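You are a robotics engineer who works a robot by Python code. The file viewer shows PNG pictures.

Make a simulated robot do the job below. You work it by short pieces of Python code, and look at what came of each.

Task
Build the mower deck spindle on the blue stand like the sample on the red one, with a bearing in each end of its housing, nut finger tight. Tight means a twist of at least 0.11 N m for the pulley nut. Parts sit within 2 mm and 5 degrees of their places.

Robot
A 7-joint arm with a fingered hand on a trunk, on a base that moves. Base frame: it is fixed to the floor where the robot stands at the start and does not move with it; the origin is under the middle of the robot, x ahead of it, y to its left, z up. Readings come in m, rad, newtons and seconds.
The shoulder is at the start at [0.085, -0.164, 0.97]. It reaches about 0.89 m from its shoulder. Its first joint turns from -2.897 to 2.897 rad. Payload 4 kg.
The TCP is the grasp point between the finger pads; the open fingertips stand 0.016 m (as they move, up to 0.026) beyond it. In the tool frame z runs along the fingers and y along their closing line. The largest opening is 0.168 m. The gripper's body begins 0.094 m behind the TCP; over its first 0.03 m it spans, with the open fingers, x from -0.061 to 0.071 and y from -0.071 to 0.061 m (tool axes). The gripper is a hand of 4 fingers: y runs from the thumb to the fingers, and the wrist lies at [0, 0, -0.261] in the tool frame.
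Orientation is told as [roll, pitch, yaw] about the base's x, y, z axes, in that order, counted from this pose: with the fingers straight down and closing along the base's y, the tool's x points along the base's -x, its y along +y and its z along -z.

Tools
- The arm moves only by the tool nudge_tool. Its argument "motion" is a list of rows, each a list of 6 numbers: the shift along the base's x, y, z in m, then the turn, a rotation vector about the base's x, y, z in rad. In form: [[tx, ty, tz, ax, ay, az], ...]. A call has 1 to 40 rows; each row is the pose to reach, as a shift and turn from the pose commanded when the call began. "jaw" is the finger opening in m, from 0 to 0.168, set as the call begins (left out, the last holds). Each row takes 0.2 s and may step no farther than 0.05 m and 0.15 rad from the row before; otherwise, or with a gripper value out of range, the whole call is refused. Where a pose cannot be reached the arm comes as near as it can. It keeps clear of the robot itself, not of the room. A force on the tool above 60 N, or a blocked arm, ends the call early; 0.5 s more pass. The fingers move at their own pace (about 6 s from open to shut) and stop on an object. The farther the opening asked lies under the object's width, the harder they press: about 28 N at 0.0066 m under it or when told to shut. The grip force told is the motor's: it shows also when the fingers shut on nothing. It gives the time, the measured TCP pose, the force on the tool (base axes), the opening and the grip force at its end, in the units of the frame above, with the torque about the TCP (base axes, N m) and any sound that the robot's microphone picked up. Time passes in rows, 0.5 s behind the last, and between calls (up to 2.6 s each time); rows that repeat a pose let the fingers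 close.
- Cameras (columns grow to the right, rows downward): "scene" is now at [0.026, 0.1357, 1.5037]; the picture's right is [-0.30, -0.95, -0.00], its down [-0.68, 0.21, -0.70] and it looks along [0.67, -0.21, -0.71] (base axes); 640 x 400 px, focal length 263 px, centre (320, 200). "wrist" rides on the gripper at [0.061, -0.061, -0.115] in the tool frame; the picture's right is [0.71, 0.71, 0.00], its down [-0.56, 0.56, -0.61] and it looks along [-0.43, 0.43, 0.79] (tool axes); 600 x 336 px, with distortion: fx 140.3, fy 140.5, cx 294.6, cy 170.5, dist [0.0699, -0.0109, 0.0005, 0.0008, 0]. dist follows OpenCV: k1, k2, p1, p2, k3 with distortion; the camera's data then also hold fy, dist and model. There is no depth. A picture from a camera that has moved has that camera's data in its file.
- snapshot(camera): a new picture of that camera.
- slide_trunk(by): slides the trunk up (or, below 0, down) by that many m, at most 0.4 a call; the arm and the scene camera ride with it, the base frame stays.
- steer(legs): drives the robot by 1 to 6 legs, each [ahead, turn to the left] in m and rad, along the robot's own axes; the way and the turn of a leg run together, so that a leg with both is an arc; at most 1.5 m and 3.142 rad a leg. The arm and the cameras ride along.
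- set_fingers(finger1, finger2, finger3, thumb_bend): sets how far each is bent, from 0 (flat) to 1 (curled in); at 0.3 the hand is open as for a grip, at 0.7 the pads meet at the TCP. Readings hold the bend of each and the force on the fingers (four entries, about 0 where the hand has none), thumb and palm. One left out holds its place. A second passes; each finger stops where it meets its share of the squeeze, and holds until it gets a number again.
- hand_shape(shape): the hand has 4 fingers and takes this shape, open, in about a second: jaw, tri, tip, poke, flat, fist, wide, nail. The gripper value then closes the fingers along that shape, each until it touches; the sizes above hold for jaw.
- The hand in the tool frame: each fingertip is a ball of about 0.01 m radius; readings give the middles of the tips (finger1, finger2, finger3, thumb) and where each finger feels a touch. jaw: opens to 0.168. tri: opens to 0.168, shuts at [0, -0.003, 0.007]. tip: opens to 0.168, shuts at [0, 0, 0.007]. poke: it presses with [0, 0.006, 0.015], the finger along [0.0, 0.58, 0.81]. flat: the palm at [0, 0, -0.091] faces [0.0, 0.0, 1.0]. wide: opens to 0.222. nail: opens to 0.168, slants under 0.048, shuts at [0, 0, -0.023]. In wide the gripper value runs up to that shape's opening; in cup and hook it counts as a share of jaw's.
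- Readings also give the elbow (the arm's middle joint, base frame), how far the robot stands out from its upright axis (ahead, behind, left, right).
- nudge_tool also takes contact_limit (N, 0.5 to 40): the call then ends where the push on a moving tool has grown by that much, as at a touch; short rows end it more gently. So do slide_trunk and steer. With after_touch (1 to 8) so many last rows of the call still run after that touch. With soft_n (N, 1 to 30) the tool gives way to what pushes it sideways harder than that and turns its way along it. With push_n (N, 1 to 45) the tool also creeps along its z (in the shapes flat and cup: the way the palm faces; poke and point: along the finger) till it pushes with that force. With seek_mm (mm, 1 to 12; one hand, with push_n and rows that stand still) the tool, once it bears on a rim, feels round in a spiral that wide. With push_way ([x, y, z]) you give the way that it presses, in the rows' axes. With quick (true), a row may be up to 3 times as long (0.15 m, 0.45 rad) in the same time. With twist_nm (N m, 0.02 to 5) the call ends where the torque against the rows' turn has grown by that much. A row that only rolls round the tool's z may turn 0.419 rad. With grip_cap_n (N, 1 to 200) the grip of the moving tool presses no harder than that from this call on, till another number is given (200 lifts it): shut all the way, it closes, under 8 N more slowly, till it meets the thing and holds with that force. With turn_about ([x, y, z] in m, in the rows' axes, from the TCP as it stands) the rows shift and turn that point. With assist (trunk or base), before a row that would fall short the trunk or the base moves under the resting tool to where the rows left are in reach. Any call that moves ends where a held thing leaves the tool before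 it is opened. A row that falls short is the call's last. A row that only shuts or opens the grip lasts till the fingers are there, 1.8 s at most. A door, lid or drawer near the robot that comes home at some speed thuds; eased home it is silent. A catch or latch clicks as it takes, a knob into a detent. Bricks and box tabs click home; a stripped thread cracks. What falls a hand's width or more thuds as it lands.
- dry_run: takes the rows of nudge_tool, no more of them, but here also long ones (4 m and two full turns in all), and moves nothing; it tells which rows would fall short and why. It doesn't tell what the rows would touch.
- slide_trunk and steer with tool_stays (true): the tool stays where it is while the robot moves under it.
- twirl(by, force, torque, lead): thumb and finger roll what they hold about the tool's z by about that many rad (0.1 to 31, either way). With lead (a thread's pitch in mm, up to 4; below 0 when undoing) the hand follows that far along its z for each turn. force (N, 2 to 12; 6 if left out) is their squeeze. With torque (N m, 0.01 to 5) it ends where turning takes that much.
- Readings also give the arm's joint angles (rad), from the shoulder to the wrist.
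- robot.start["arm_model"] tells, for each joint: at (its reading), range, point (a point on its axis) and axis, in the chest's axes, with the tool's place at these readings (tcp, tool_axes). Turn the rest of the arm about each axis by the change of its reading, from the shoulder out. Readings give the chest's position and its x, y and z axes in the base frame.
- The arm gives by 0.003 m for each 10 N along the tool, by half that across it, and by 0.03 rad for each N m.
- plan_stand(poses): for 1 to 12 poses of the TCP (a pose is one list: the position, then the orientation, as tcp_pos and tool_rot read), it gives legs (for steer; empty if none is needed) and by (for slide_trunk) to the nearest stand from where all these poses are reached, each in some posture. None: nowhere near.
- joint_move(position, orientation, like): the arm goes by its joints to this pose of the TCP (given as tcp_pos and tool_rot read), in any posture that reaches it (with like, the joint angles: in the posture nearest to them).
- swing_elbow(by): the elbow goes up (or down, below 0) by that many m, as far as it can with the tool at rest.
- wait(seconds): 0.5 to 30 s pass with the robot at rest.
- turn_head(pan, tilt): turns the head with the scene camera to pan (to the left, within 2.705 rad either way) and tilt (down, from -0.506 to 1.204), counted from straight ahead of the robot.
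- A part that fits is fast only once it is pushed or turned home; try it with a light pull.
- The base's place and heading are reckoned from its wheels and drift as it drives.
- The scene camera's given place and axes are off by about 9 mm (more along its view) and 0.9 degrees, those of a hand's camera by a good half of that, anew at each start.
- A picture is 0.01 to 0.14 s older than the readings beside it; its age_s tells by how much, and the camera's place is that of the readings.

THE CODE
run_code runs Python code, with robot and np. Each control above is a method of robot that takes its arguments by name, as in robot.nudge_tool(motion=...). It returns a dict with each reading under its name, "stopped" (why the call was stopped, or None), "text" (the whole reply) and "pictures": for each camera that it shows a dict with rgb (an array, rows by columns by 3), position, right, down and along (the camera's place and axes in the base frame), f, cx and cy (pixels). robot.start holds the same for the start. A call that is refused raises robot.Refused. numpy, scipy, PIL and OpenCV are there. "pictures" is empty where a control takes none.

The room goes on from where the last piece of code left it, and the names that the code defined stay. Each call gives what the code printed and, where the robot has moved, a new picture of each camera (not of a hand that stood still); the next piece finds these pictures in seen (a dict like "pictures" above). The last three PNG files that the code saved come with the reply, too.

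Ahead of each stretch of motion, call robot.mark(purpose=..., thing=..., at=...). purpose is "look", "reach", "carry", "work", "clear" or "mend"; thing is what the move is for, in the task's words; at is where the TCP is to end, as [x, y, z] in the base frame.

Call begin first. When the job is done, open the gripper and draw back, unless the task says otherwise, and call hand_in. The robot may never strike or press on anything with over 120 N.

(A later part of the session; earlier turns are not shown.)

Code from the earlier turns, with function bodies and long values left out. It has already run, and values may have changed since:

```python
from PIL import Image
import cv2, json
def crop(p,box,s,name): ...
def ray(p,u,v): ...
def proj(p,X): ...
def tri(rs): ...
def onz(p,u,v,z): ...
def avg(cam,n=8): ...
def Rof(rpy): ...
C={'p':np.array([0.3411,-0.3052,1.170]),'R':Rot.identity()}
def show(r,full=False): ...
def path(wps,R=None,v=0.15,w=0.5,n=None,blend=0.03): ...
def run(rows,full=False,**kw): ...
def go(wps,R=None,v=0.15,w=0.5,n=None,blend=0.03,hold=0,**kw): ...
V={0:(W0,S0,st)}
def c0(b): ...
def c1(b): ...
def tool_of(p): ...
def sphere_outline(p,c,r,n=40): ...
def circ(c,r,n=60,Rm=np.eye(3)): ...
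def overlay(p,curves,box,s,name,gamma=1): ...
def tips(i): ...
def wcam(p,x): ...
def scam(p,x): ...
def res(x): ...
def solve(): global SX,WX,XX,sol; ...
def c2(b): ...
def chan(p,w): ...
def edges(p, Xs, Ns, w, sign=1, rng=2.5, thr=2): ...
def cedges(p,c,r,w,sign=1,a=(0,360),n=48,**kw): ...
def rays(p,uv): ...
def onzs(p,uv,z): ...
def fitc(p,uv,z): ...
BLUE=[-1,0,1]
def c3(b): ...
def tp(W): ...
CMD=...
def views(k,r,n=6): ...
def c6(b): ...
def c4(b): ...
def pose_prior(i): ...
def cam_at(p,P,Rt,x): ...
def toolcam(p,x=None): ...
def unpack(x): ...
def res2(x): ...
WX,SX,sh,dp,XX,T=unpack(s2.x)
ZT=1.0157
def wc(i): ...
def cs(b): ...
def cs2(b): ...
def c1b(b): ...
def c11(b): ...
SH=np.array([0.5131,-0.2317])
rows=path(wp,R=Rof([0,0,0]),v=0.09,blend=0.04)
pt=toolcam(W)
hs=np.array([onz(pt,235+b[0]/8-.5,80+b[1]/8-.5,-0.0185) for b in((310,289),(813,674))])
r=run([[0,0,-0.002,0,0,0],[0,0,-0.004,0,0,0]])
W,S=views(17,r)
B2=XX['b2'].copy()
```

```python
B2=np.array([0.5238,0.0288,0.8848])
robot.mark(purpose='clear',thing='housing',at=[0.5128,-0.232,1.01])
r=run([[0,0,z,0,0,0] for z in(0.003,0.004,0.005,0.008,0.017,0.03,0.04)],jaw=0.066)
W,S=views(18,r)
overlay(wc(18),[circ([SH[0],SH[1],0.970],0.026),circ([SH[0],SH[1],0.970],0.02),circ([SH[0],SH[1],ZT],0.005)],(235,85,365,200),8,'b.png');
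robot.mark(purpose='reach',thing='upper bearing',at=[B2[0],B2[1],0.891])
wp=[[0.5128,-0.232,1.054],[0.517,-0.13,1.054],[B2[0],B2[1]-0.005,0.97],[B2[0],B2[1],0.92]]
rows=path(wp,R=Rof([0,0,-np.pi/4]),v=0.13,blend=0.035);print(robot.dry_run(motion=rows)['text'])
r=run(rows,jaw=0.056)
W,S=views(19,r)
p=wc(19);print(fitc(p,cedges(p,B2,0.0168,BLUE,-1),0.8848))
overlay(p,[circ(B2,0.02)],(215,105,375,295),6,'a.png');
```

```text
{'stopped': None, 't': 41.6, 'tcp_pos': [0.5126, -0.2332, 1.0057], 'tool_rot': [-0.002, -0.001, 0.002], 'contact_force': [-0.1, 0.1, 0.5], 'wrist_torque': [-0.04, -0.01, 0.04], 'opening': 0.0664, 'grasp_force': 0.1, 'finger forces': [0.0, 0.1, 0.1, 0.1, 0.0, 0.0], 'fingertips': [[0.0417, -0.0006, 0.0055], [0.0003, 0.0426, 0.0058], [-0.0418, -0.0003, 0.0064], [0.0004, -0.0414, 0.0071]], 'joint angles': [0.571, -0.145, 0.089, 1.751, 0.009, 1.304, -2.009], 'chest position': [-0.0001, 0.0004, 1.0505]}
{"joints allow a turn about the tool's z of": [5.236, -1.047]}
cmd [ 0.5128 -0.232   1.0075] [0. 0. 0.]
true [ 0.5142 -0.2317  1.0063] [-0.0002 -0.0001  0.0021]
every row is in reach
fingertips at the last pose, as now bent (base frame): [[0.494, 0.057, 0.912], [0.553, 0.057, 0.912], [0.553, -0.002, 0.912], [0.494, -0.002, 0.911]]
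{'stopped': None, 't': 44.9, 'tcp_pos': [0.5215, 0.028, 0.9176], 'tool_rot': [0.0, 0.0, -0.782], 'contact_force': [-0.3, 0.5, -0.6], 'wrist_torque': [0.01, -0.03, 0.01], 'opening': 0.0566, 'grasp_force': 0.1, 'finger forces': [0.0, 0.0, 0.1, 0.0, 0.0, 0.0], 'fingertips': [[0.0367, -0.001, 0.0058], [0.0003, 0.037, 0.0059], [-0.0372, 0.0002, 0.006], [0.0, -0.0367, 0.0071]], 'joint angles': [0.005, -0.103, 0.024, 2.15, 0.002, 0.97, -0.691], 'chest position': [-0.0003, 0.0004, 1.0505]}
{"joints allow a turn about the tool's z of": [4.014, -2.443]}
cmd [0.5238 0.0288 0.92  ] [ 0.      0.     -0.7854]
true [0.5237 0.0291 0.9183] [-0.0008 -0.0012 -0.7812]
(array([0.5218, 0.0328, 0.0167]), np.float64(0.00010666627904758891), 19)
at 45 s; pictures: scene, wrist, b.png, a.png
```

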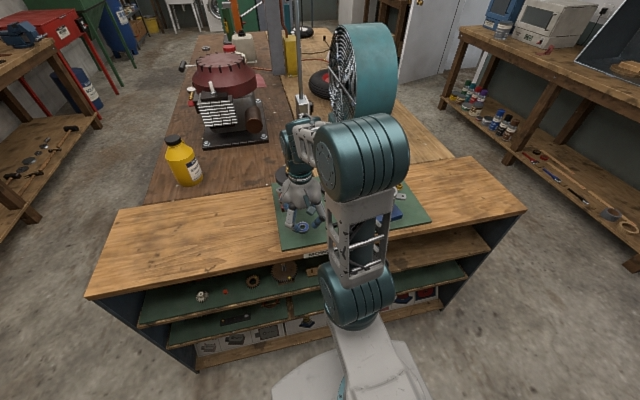

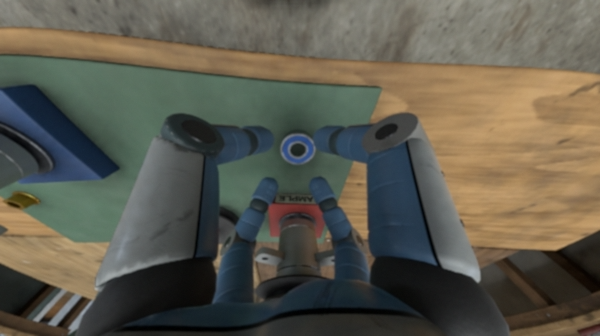

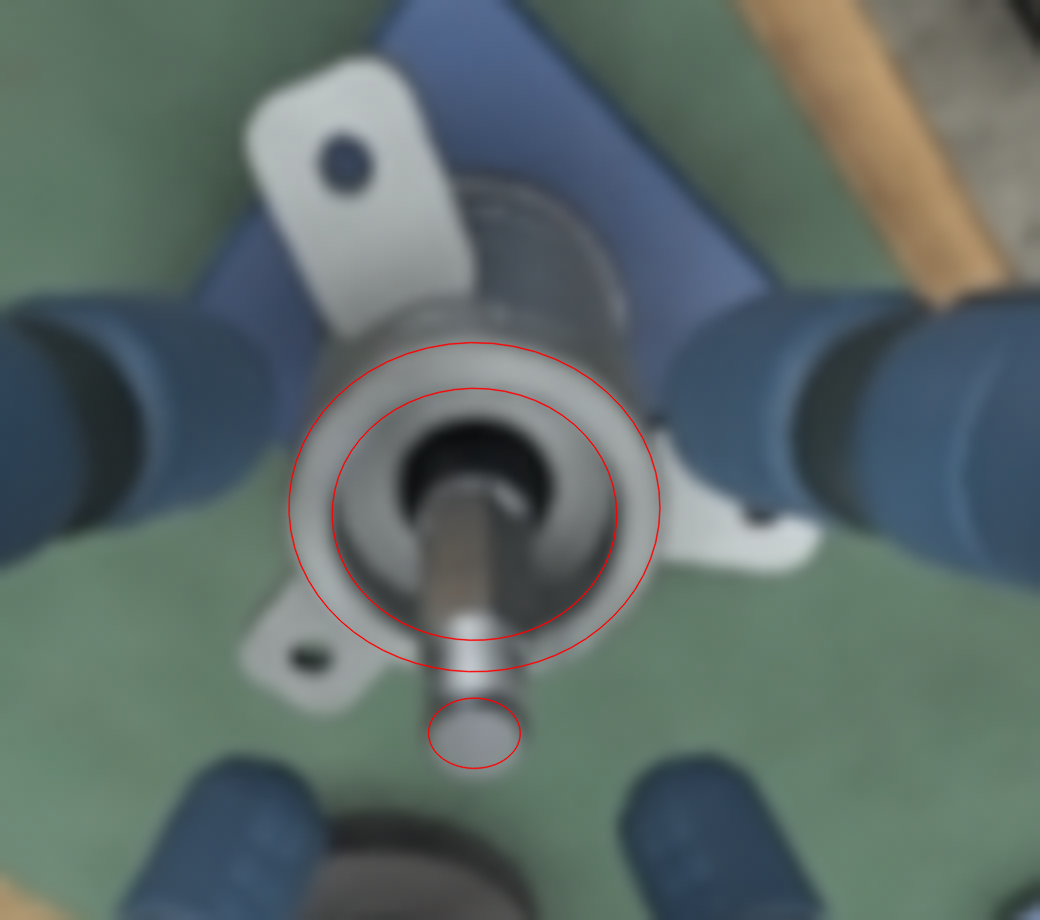

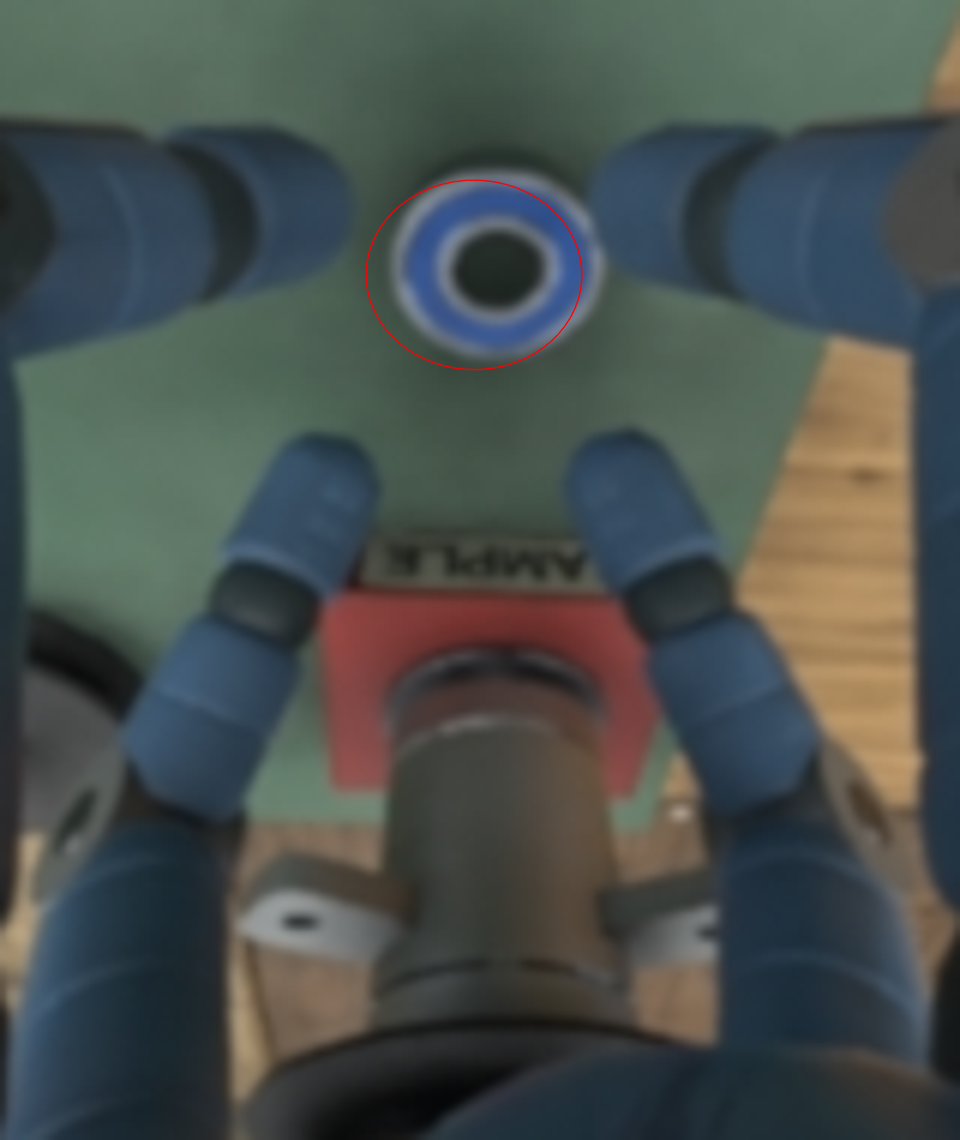

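```python
B2=np.array([0.5218,0.033,0.8848]);f=fitc(p,cedges(p,B2,0.0168,BLUE,-1),0.8848);print(f);B2[:2]=f[0][:2]
tg=np.r_[B2[:2]+[0.0002,0],0.891]
robot.mark(purpose='reach',thing='upper bearing',at=list(tg))
r=go([[tg[0],tg[1],0.908],[tg[0],tg[1],0.8885]],v=0.02,blend=0.005,contact_limit=2.5)
W,S=views(20,r)
C['p'][:2]=tg[:2];C['R']=Rof([0,0,-np.pi/4]);CMD[20]=(C['p'].copy(),-np.pi/4)
pt=toolcam(W);f=fitc(pt,cedges(pt,[0,0,-0.006],0.0168,BLUE,-1),-0.006);print(f)
if np.linalg.norm(f[0][:2])<0.002 and f[2]>40:
    r=run([[0,0,0,0,0,0]],jaw=0.028,grip_cap_n=16)
    W,S=views(21,r);pt=toolcam(W);print(fitc(pt,cedges(pt,[0,0,-0.006],0.0116,BLUE,1),-0.006))
overlay(pt,[circ([0,0,-0.006],0.02)],(220,110,380,260),6,'a.png');
```

```text
(array([0.5216, 0.0331, 0.0167]), np.float64(0.00010672873582157939), 48)
{'stopped': "stopped in row 9: the force on the tool changed by as much as was asked; the commanded pose now lies on the row's line, as far along as the tool got", 't': 47.2, 'tcp_pos': [0.5228, 0.0313, 0.8894], 'tool_rot': [0.0, 0.0, -0.782], 'contact_force': [0.2, 0.1, 1.6], 'wrist_torque': [0.05, 0.0, -0.02], 'opening': 0.0564, 'grasp_force': 0.0, 'finger forces': [0.2, 0.5, 0.0, 0.0, 0.2, 0.0], 'fingertips': [[0.0367, -0.001, 0.0058], [0.0003, 0.037, 0.0059], [-0.0372, 0.0002, 0.006], [0.0, -0.0367, 0.0071]], 'joint angles': [0.0, -0.106, 0.079, 2.196, 0.002, 0.867, -0.684], 'chest position': [-0.0002, 0.0006, 1.0504]}
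{'touch': [None, [0.0001, 0.0393, 0.0165], None, None], "joints allow a turn about the tool's z of": [4.014, -2.443], 'stopped in row 9': "the force on the tool changed by as much as was asked; the commanded pose now lies on the row's line, as far along as the tool got"}
cmd [0.5228 0.0313 0.8894] [ 0.     0.    -0.782]
true [0.5227 0.0327 0.8898] [-0.0005 -0.0016 -0.7809]
(array([-0.0019, -0.    ,  0.0167]), np.float64(0.00010628190100224998), 48)
{'stopped': None, 't': 48.4, 'tcp_pos': [0.5228, 0.0313, 0.889], 'tool_rot': [0.0, 0.0, -0.782], 'contact_force': [-0.2, 0.1, 0.1], 'wrist_torque': [0.0, 0.0, -0.01], 'opening': 0.0409, 'grasp_force': 16.5, 'finger forces': [11.9, 11.9, 12.2, 0.0, 12.4, 0.0], 'fingertips': [[0.0259, 0.0003, 0.0047], [-0.0001, 0.0267, 0.0052], [-0.026, -0.0003, 0.0052], [0.0004, -0.0256, 0.0048]], 'joint angles': [0.0, -0.106, 0.08, 2.197, 0.002, 0.867, -0.684], 'chest position': [-0.0001, 0.0006, 1.0504]}
{'mean force': [-0.22, 0.07, 0.82], 'touch': [[0.0188, -0.0008, 0.0049], [0.0012, 0.0206, 0.0043], [-0.0197, 0.0006, 0.0044], [-0.0009, -0.0189, 0.0058]], "joints allow a turn about the tool's z of": [4.014, -2.443]}
cmd [0.5218 0.0331 0.8894] [ 0.      0.     -0.7854]
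true [0.5226 0.0327 0.8893] [-0.0011 -0.0015 -0.7809]
(array([0.0009, 0.001 , 0.0114]), np.float64(7.15126510183869e-05), 48)
at 48 s; pictures: scene, wrist, a.png
```

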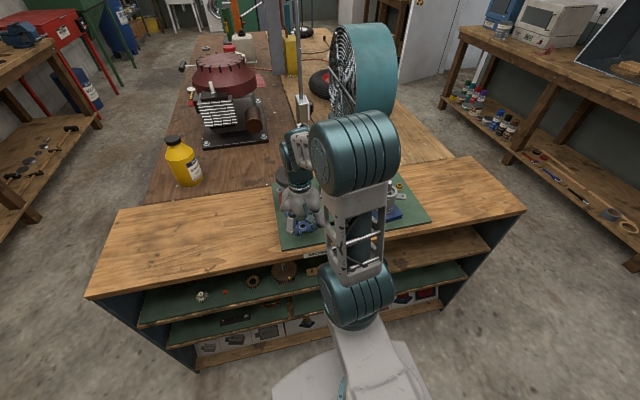

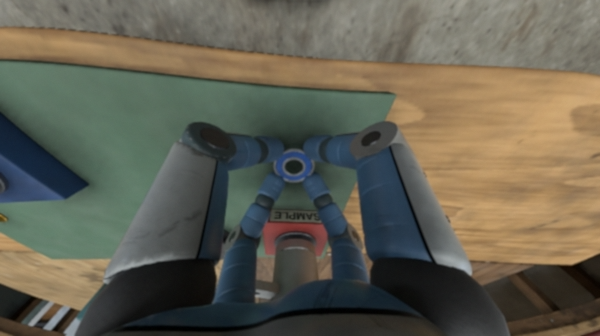

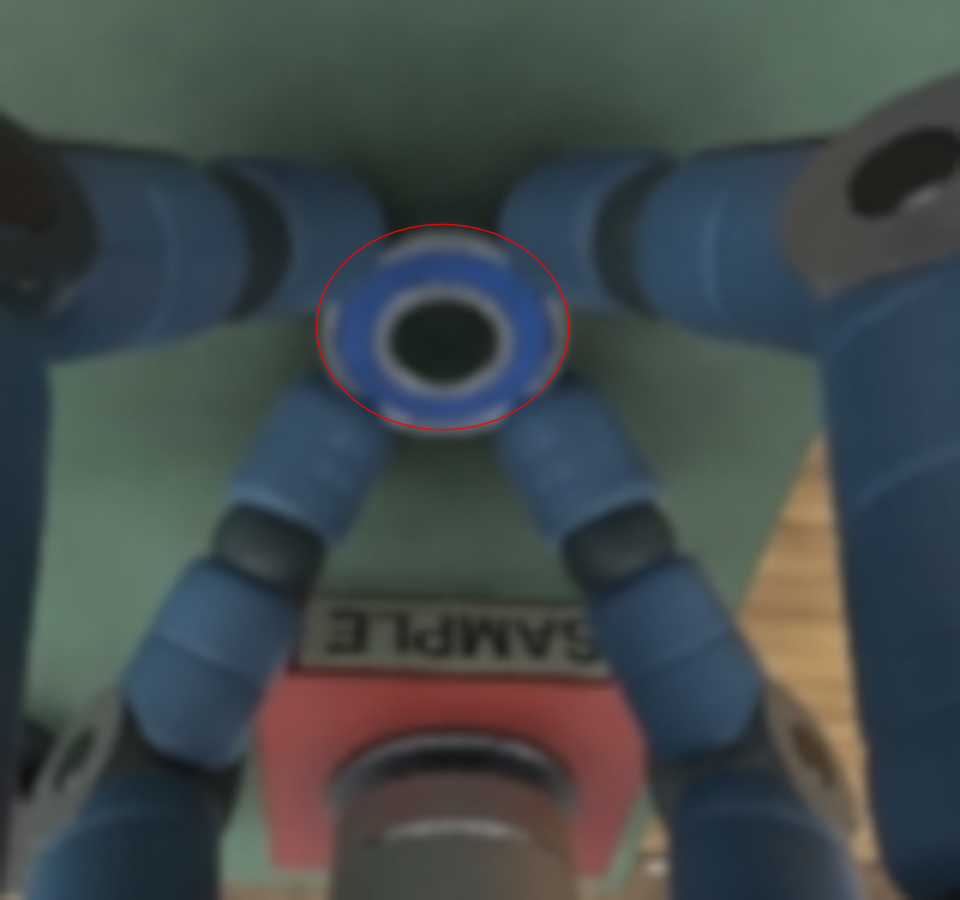

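```python
robot.mark(purpose='carry',thing='upper bearing',at=[SH[0],SH[1],0.986])
r=go([[tg[0],tg[1],0.95],[0.516,-0.13,1.052],[0.513,-0.2318,1.05]],R=Rof([0,0,0]),v=0.12,blend=0.04)
W,S=views(22,r);pt=toolcam(W);print(fitc(pt,cedges(pt,[0,0,-0.005],0.0116,BLUE,1),-0.0047));print(pose_prior(22)[0])
p=wc(22)
overlay(p,[circ([SH[0],SH[1],0.970],0.026),circ([SH[0],SH[1],0.970],0.02),circ([SH[0],SH[1],0.898],0.03)],(235,85,365,200),8,'a.png');
```

```text
{'stopped': None, 't': 51.7, 'tcp_pos': [0.5127, -0.2324, 1.0505], 'tool_rot': [-0.001, 0.0, 0.0], 'contact_force': [-0.3, -0.2, -1.0], 'wrist_torque': [0.04, 0.0, 0.01], 'opening': 0.0408, 'grasp_force': 15.9, 'finger forces': [11.9, 11.8, 12.1, 0.0, 12.1, 0.1], 'fingertips': [[0.0259, 0.0003, 0.0047], [-0.0001, 0.0267, 0.0052], [-0.026, -0.0003, 0.0052], [0.0004, -0.0256, 0.0048]], 'joint angles': [0.581, -0.162, 0.079, 1.604, 0.023, 1.459, -2.012], 'chest position': [-0.0002, 0.0003, 1.0505]}
{'touch': [[0.0183, -0.0008, 0.0047], [0.0012, 0.0198, 0.0046], [-0.02, 0.0016, 0.0049], [-0.0015, -0.0197, 0.0047]], "joints allow a turn about the tool's z of": [6.283, -1.047]}
cmd [ 0.513  -0.2318  1.05  ] [0. 0. 0.]
true [ 0.5138 -0.2317  1.0532] [-0.0013  0.0004 -0.0002]
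(array([0.0002, 0.0004, 0.0113]), np.float64(7.097897272984738e-05), 48)
[ 0.5132 -0.232   1.0511]
at 52 s; pictures: scene, wrist, a.png
```

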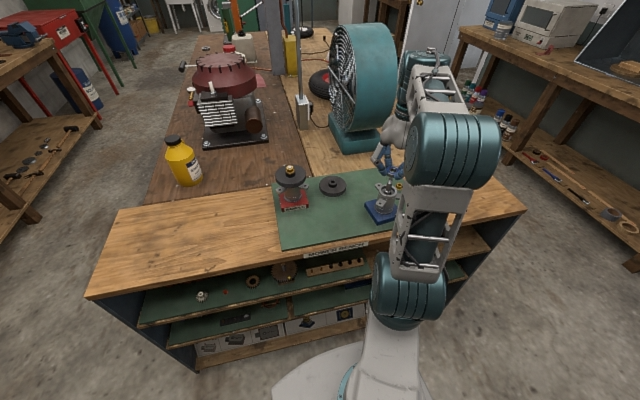

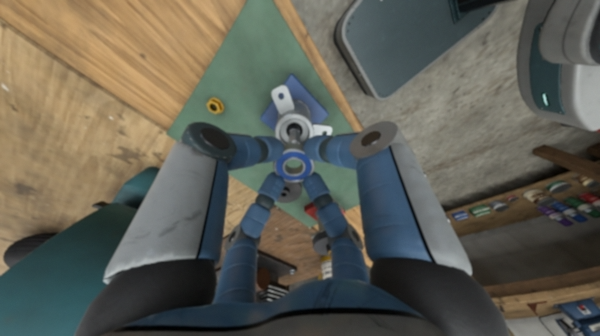

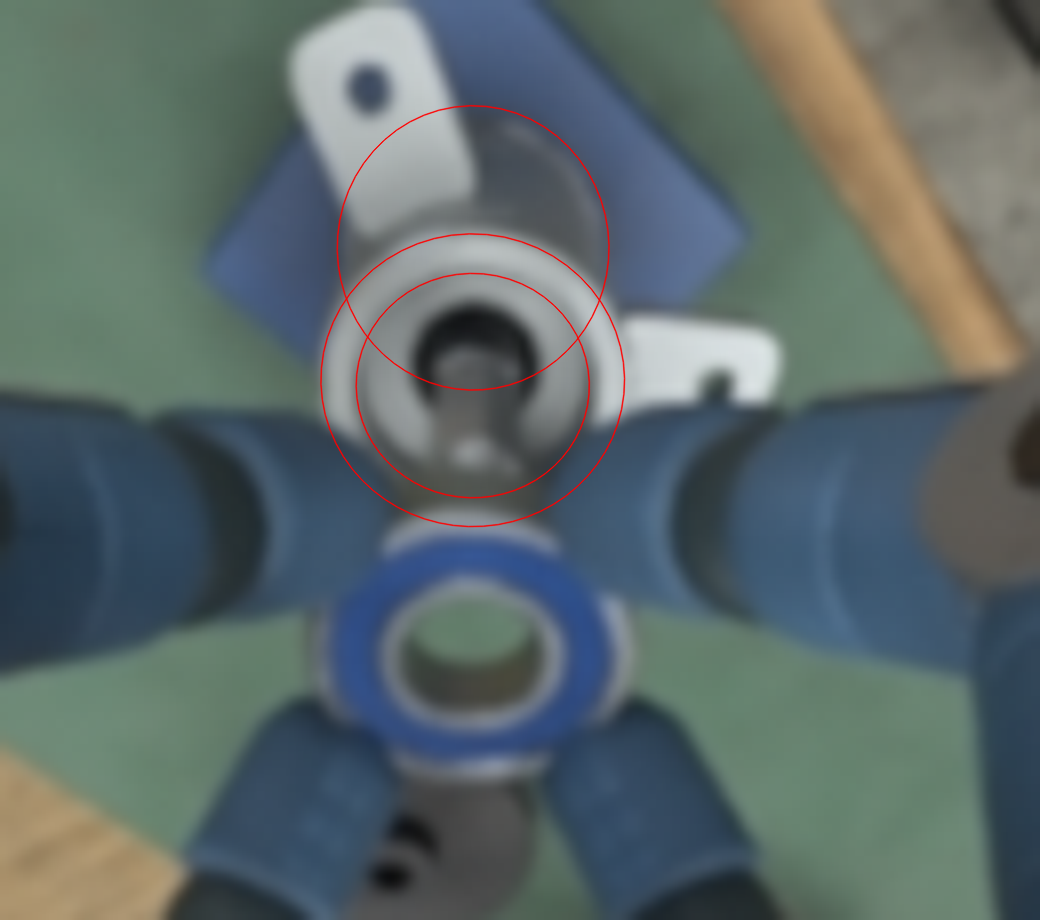

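```python
r=go([[0.5129,-0.2319,0.981]],v=0.025,contact_limit=4)
W,S=views(23,r);pt=toolcam(W);print(fitc(pt,cedges(pt,[0,0,-0.005],0.0116,BLUE,1,a=(110,340)),-0.0047))
p=wc(23)
overlay(p,[circ([SH[0],SH[1],0.970],0.026)],(235,95,365,210),8,'a.png');
crop(S,(355,150,425,230),12,'b.png')
```

```text
{'stopped': "stopped in row 14: the force on the tool changed by as much as was asked; the commanded pose now lies on the row's line, as far along as the tool got", 't': 55.3, 'tcp_pos': [0.5132, -0.2338, 0.9871], 'tool_rot': [-0.003, 0.0, -0.001], 'contact_force': [0.0, -0.1, 1.2], 'wrist_torque': [-0.01, 0.03, 0.01], 'opening': 0.0409, 'grasp_force': 15.7, 'finger forces': [14.6, 12.0, 12.8, 0.0, 12.2, 0.0], 'fingertips': [[0.0259, 0.0003, 0.0047], [-0.0001, 0.0267, 0.0052], [-0.026, -0.0003, 0.0052], [0.0004, -0.0256, 0.0048]], 'joint angles': [0.588, -0.173, 0.103, 1.796, 0.012, 1.243, -1.997], 'chest position': [-0.0002, 0.0005, 1.0505]}
{'touch': [[0.0191, -0.0007, 0.0058], [0.0012, 0.0201, 0.0046], [-0.0198, 0.001, 0.0045], [-0.0007, -0.0193, 0.0051]], "joints allow a turn about the tool's z of": [5.236, -1.047], 'stopped in row 14': "the force on the tool changed by as much as was asked; the commanded pose now lies on the row's line, as far along as the tool got"}
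cmd [ 0.5132 -0.2338  0.9871] [-0.003  0.    -0.001]
true [ 0.5146 -0.2311  0.9884] [-0.0023  0.     -0.002 ]
(array([0.0002, 0.0004, 0.0114]), np.float64(0.00012003961569446997), 48)
at 55 s; pictures: scene, wrist, a.png, b.png
```

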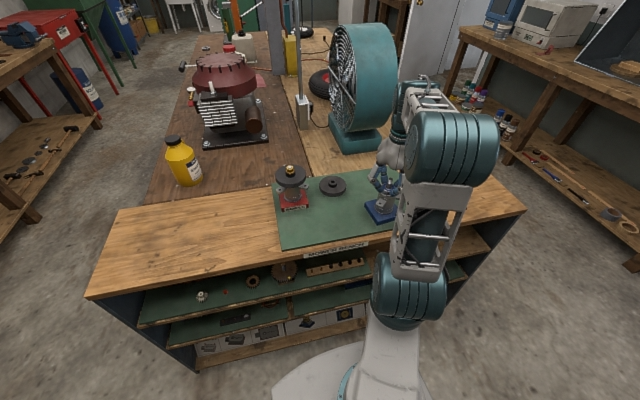

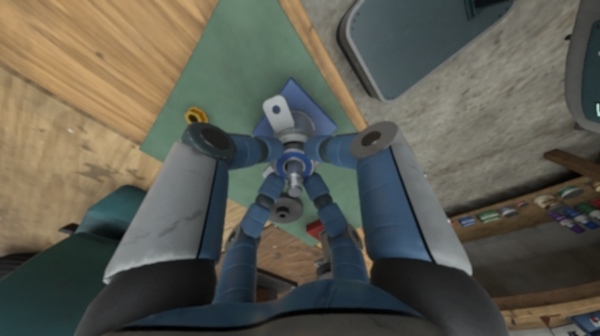

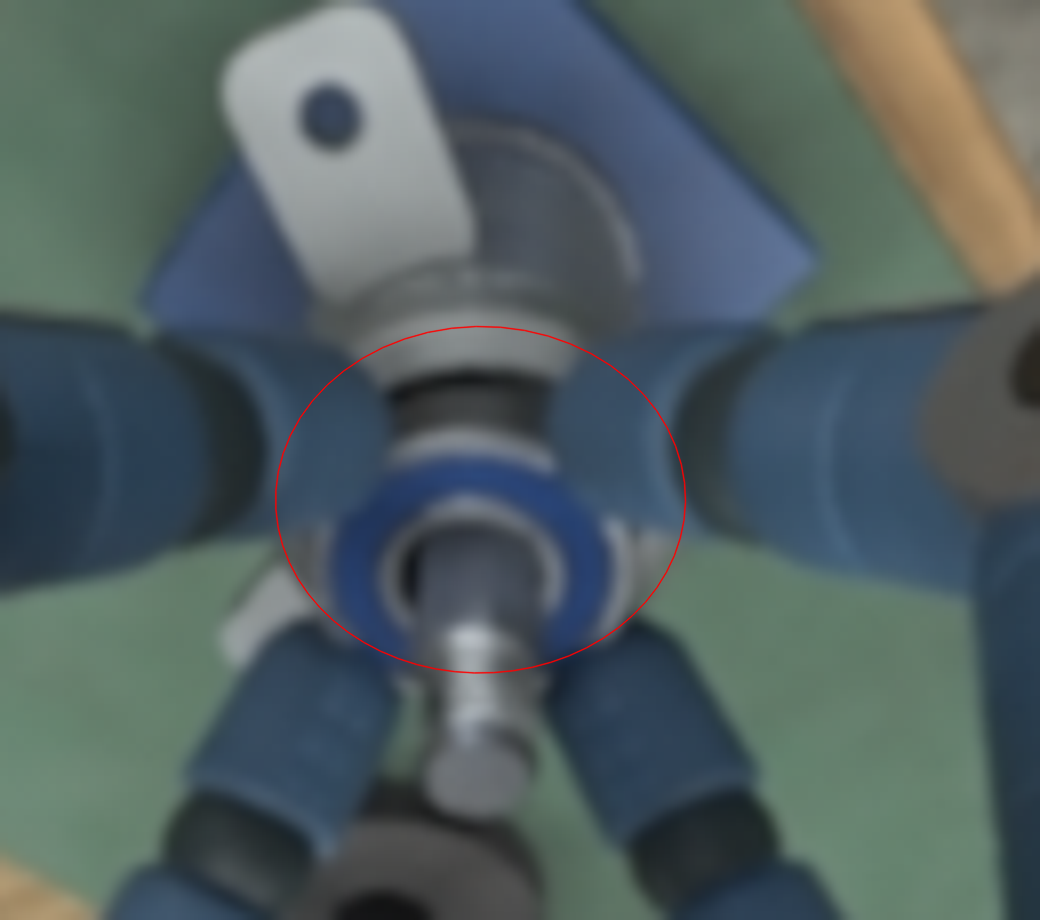

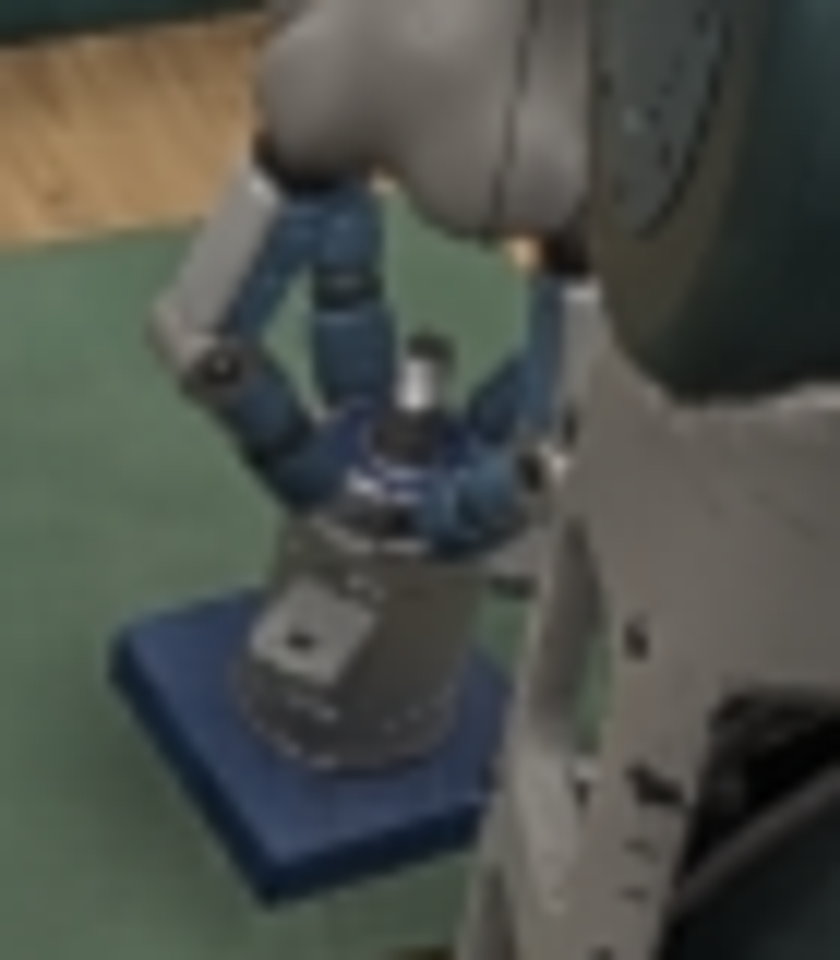

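```python
C['p']=np.array([0.5129,-0.2319,0.9876]);C['R']=Rof([0,0,0]);CMD[23]=(C['p'].copy(),0)
r=run([[-0.0007,0.0007,0,0,0,0],[-0.0007,0.0007,-0.002,0,0,0]])
W,S=views(24,r);pt=toolcam(W);print(fitc(pt,cedges(pt,[0,0,-0.005],0.0116,BLUE,1,a=(110,340)),-0.0047))
p=wc(24)
overlay(p,[circ([SH[0],SH[1],0.970],0.026)],(255,115,335,205),11,'a.png');
```

```text
{'stopped': None, 't': 56.0, 'tcp_pos': [0.5118, -0.2324, 0.9863], 'tool_rot': [-0.005, 0.001, -0.002], 'contact_force': [-0.1, -1.0, 1.2], 'wrist_torque': [-0.03, 0.04, -0.01], 'opening': 0.0409, 'grasp_force': 16.0, 'finger forces': [13.9, 12.0, 12.8, 0.0, 13.5, 0.0], 'fingertips': [[0.0259, 0.0003, 0.0047], [-0.0001, 0.0267, 0.0052], [-0.026, -0.0003, 0.0052], [0.0004, -0.0256, 0.0048]], 'joint angles': [0.59, -0.175, 0.098, 1.806, 0.014, 1.237, -1.997], 'chest position': [-0.0003, 0.0005, 1.0505]}
{'touch': [[0.0196, -0.0007, 0.0059], [0.0008, 0.0199, 0.0046], [-0.0199, 0.0004, 0.0045], [-0.0011, -0.0203, 0.0067]], "joints allow a turn about the tool's z of": [5.236, -1.047]}
cmd [ 0.5122 -0.2312  0.9856] [0. 0. 0.]
true [ 0.5126 -0.2319  0.9871] [-0.0029 -0.0018 -0.0022]
(array([0.0002, 0.0004, 0.0114]), np.float64(0.0001357984134930908), 48)
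at 56 s; pictures: scene, wrist, a.png
```

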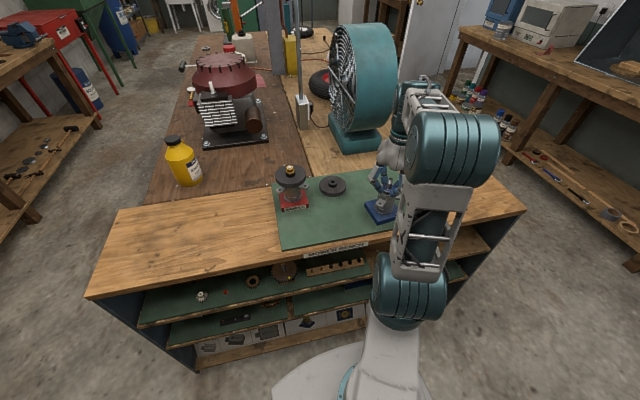

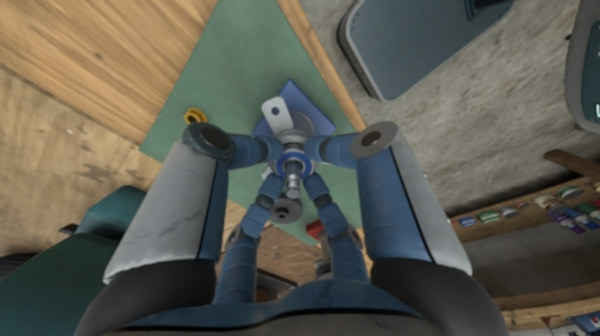

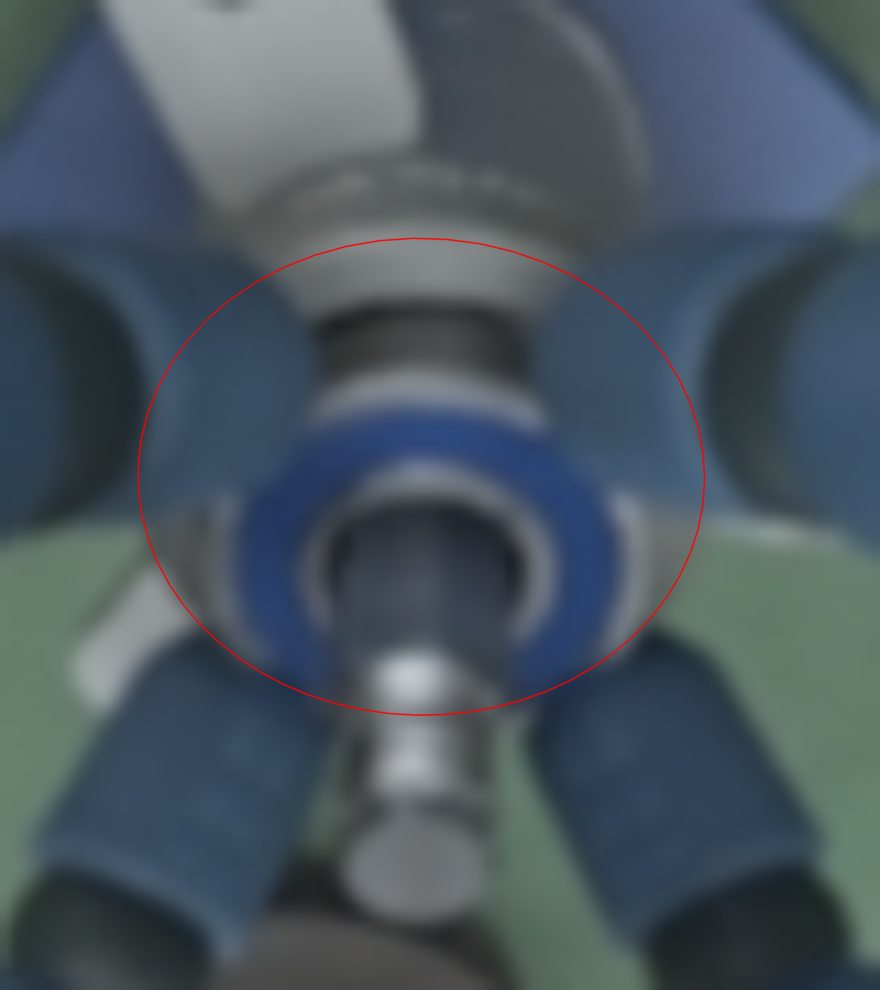

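```python
robot.mark(purpose='clear',thing='upper bearing',at=[0.5122,-0.2312,0.992])
r=run([[0,0,z,0,0,0] for z in(0.0003,0.0008,0.0015,0.003,0.006)],jaw=0.054)
W,S=views(25,r);p=wc(25)
for z in(0.968,0.970,0.972): print(z,fitc(p,cedges(p,[SH[0],SH[1],0.970],0.0168,BLUE,-1,a=(100,350)),z))
overlay(p,[circ([SH[0],SH[1],0.970],0.026)],(255,115,335,205),11,'a.png');
crop(S,(355,150,425,230),12,'b.png')
```

```text
{'stopped': None, 't': 58.0, 'tcp_pos': [0.5126, -0.2327, 0.9926], 'tool_rot': [-0.003, 0.001, -0.002], 'contact_force': [-0.8, -0.5, -0.3], 'wrist_torque': [-0.03, -0.01, 0.01], 'opening': 0.0546, 'grasp_force': 0.1, 'finger forces': [0.1, 0.0, 0.0, 0.0, 0.1, 0.2], 'fingertips': [[0.0359, 0.0, 0.0065], [-0.0002, 0.0363, 0.0072], [-0.0353, -0.0003, 0.0058], [-0.0001, -0.0372, 0.0057]], 'joint angles': [0.588, -0.173, 0.094, 1.791, 0.012, 1.255, -1.995], 'chest position': [-0.0002, 0.0005, 1.0505]}
{"joints allow a turn about the tool's z of": [5.236, -1.047]}
cmd [ 0.5122 -0.2312  0.9916] [0. 0. 0.]
true [ 0.5126 -0.232   0.9938] [-0.0014 -0.0031 -0.0004]
0.968 (array([ 0.5143, -0.2304,  0.0171]), np.float64(0.00013121269377622778), 48)
0.97 (array([ 0.5134, -0.2313,  0.0169]), np.float64(0.00012939377404519795), 48)
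0.972 (array([ 0.5125, -0.2322,  0.0166]), np.float64(0.00012757219967019645), 48)
at 58 s; pictures: scene, wrist, a.png, b.png
```

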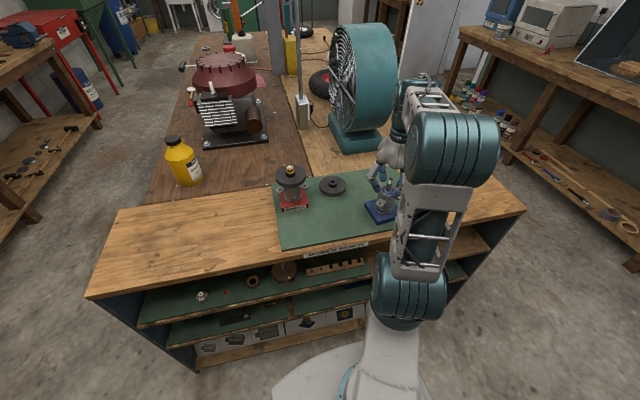

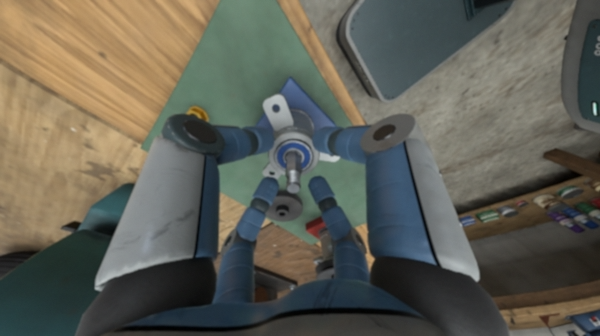

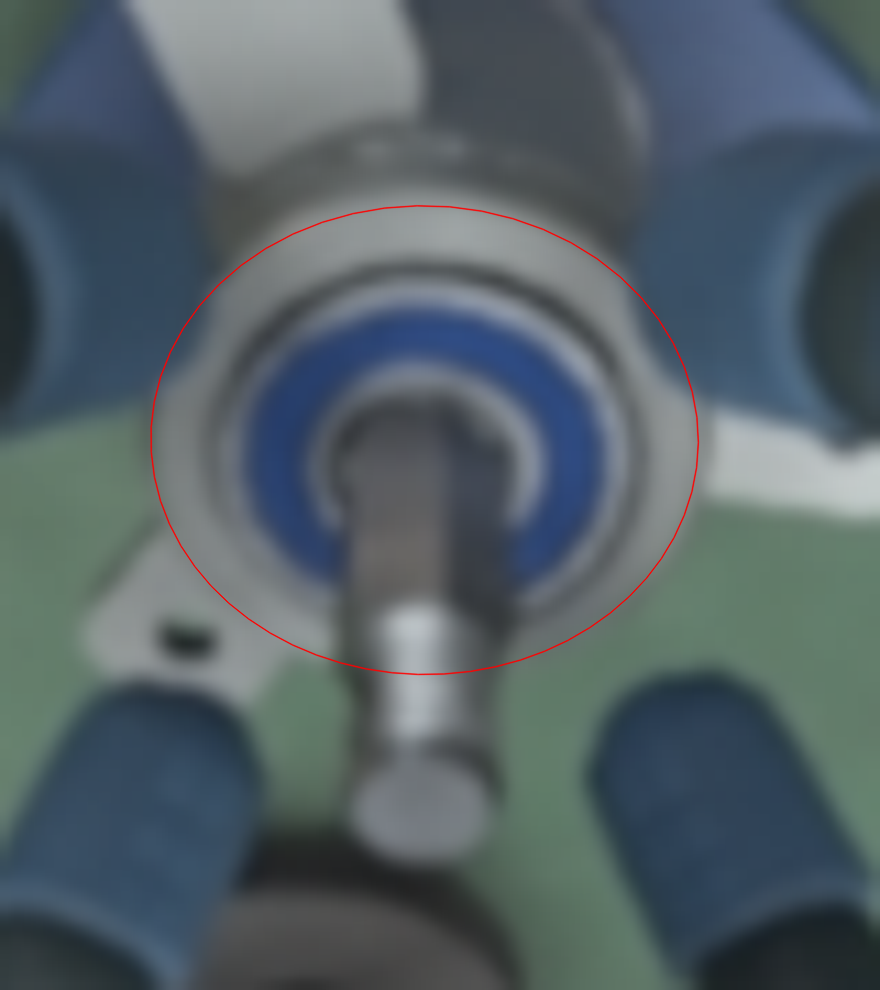

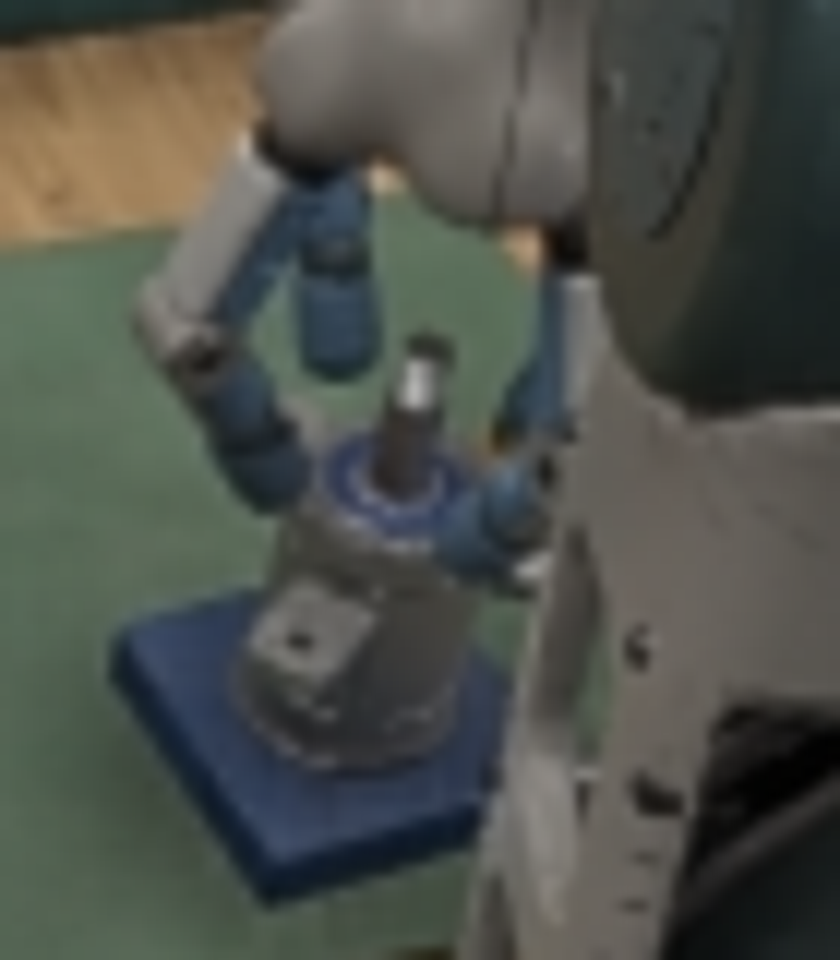

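```python
def rect(p,c,half,res,gamma=1):
    n=int(2*half/res);g=(np.arange(n)+.5)*res-half
    X,Y=np.meshgrid(g,-g);Q=np.stack([c[0]+X.ravel(),c[1]+Y.ravel(),np.full(X.size,c[2])],1)
    uv=proj(p,Q).reshape(n,n,2).astype(np.float32)
    im=cv2.remap(p['rgb'],uv[...,0],uv[...,1],cv2.INTER_CUBIC);return (255*(im/255.)**gamma).astype(np.uint8)
def side(p,xy,z0,z1,half=0.012,res=0.0001,off=0.006):
    d=np.r_[xy,0]-p['position'];d[2]=0;d/=np.linalg.norm(d);n=np.cross(d,[0,0,1.])
    g=np.arange(-half,half,res)+res/2;z=np.arange(z1,z0,-res);G,Z=np.meshgrid(g,z)
    Q=np.r_[xy,0]-d*off+np.outer(G.ravel(),n)+np.outer(Z.ravel(),[0,0,1])
    uv=proj(p,Q).reshape(*G.shape,2).astype(np.float32)
    return cv2.remap(p['rgb'],uv[...,0],uv[...,1],cv2.INTER_CUBIC),np.degrees(np.arctan2(-d[1],-d[0]))
ims=[]
for i in(8,9,10,16,25):
    im,az=side(wc(i),SH,0.955,1.02);print(i,az);ims.append((255*(im/255.)**0.7).astype(np.uint8))
Image.fromarray(np.hstack(ims)).save('a.png')
Image.fromarray(np.hstack([rect(wc(25),[SH[0],SH[1],0.970],0.032,0.0001,0.7),rect(wc(18),[SH[0],SH[1],0.970],0.032,0.0001,0.7)])).save('b.png')
PU=np.array([0.6682,-0.1175,0.9037])
Image.fromarray(np.vstack([np.hstack([rect(wc(i),PU,0.02,0.0001,0.5) for i in ii]) for ii in((7,10,11),(12,16,25))])).save('c.png')
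```

```text
8 -135.83670953996057
9 -135.62739159762006
10 -136.52023323008564
16 -135.85923705554634
25 -136.1766948027919
at 58 s; pictures: a.png, b.png, c.png
```

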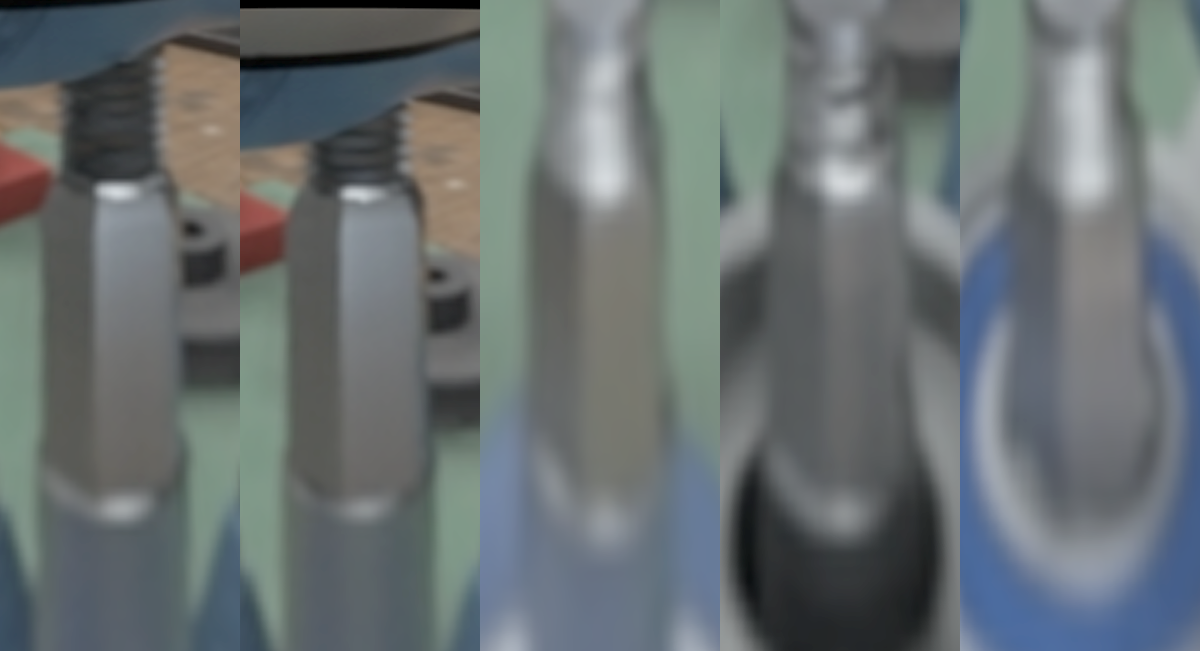

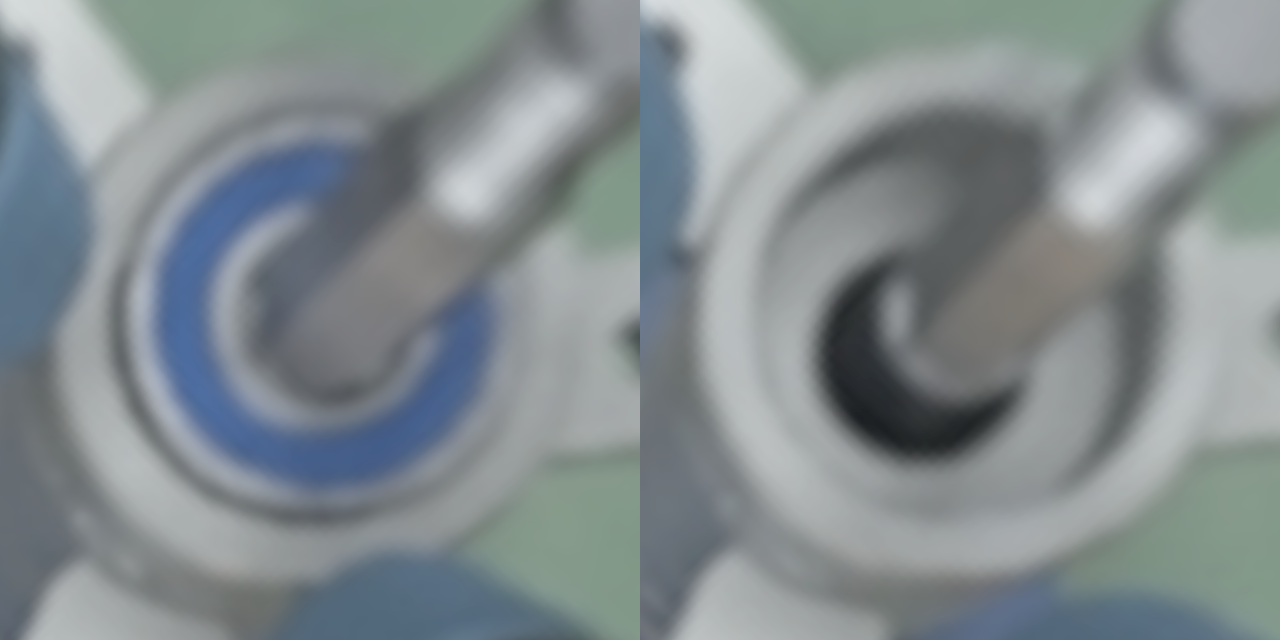

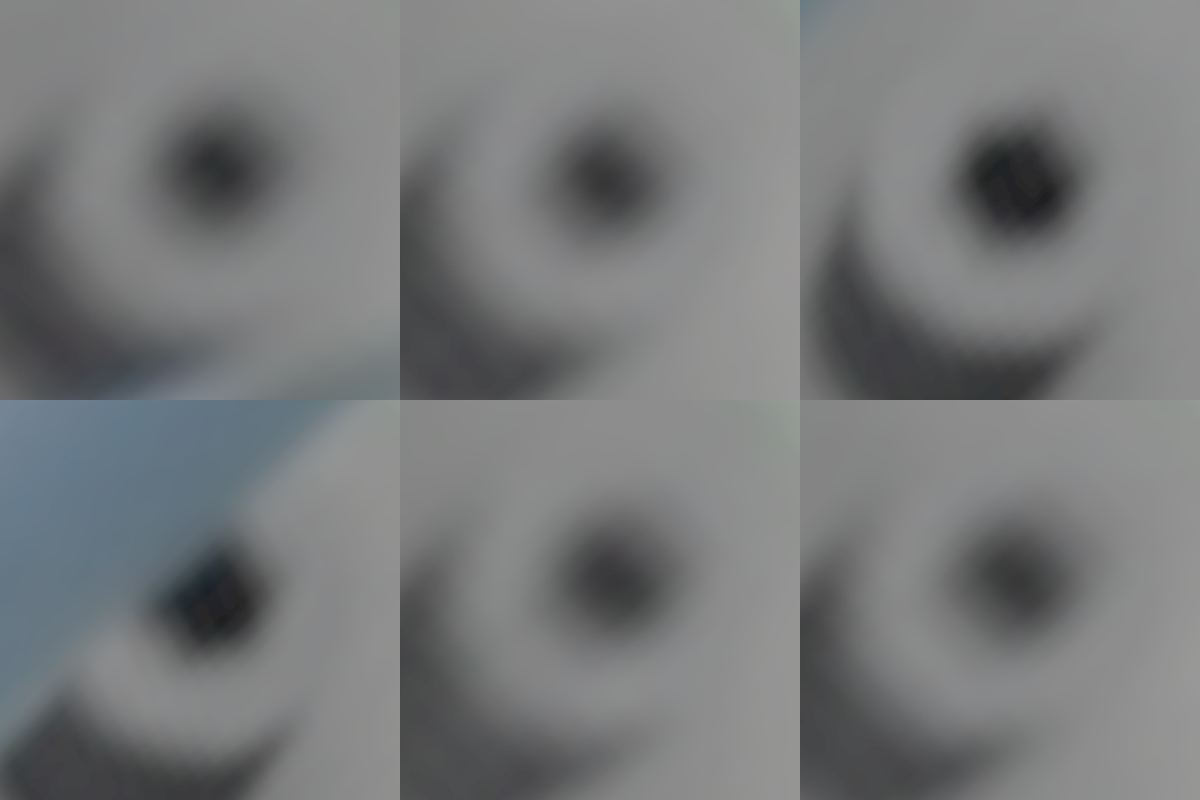

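```python
PU=np.array([0.6695,-0.1158,0.9037])
robot.mark(purpose='reach',thing='pulley',at=[PU[0],PU[1],0.891])
wp=[[0.5122,-0.2312,1.052],[0.615,-0.156,1.05],[PU[0]-0.004,PU[1]-0.003,0.975],[PU[0],PU[1],0.93]]
rows=path(wp,R=Rof([0,0,-0.35]),v=0.12,blend=0.03);d=robot.dry_run(motion=rows)['text'];print(d)
assert 'every row' in d
r=run(rows,jaw=0.108)
W,S=views(26,r);p=wc(26)
overlay(p,[circ(PU,0.014),circ([PU[0],PU[1],0.891],0.045)],(215,95,375,215),7,'a.png',0.7);
Image.fromarray(rect(p,PU,0.02,0.00005,0.5)).save('b.png')
```

```text
every row is in reach
fingertips at the last pose, as now bent (base frame): [[0.635, -0.105, 0.923], [0.682, -0.083, 0.923], [0.703, -0.129, 0.924], [0.657, -0.152, 0.924]]
{'stopped': None, 't': 61.3, 'tcp_pos': [0.6688, -0.1176, 0.9315], 'tool_rot': [-0.002, 0.004, -0.346], 'contact_force': [-0.5, -0.9, 1.0], 'wrist_torque': [-0.01, 0.01, 0.0], 'opening': 0.107, 'grasp_force': 0.1, 'finger forces': [0.1, 0.1, 0.1, 0.0, 0.0, 0.0], 'fingertips': [[0.0629, 0.0008, 0.007], [-0.0001, 0.0629, 0.0059], [-0.0631, -0.0003, 0.0061], [0.0001, -0.0639, 0.0075]], 'joint angles': [0.291, -0.14, 0.578, 1.319, 0.003, 1.248, -1.377], 'chest position': [-0.0003, 0.0004, 1.0505]}
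{"joints allow a turn about the tool's z of": [4.538, -1.745]}
cmd [ 0.6695 -0.1158  0.93  ] [ 0.    0.   -0.35]
true [ 0.6703 -0.1147  0.9324] [-0.0008  0.0022 -0.3447]
at 61 s; pictures: scene, wrist, a.png, b.png
```

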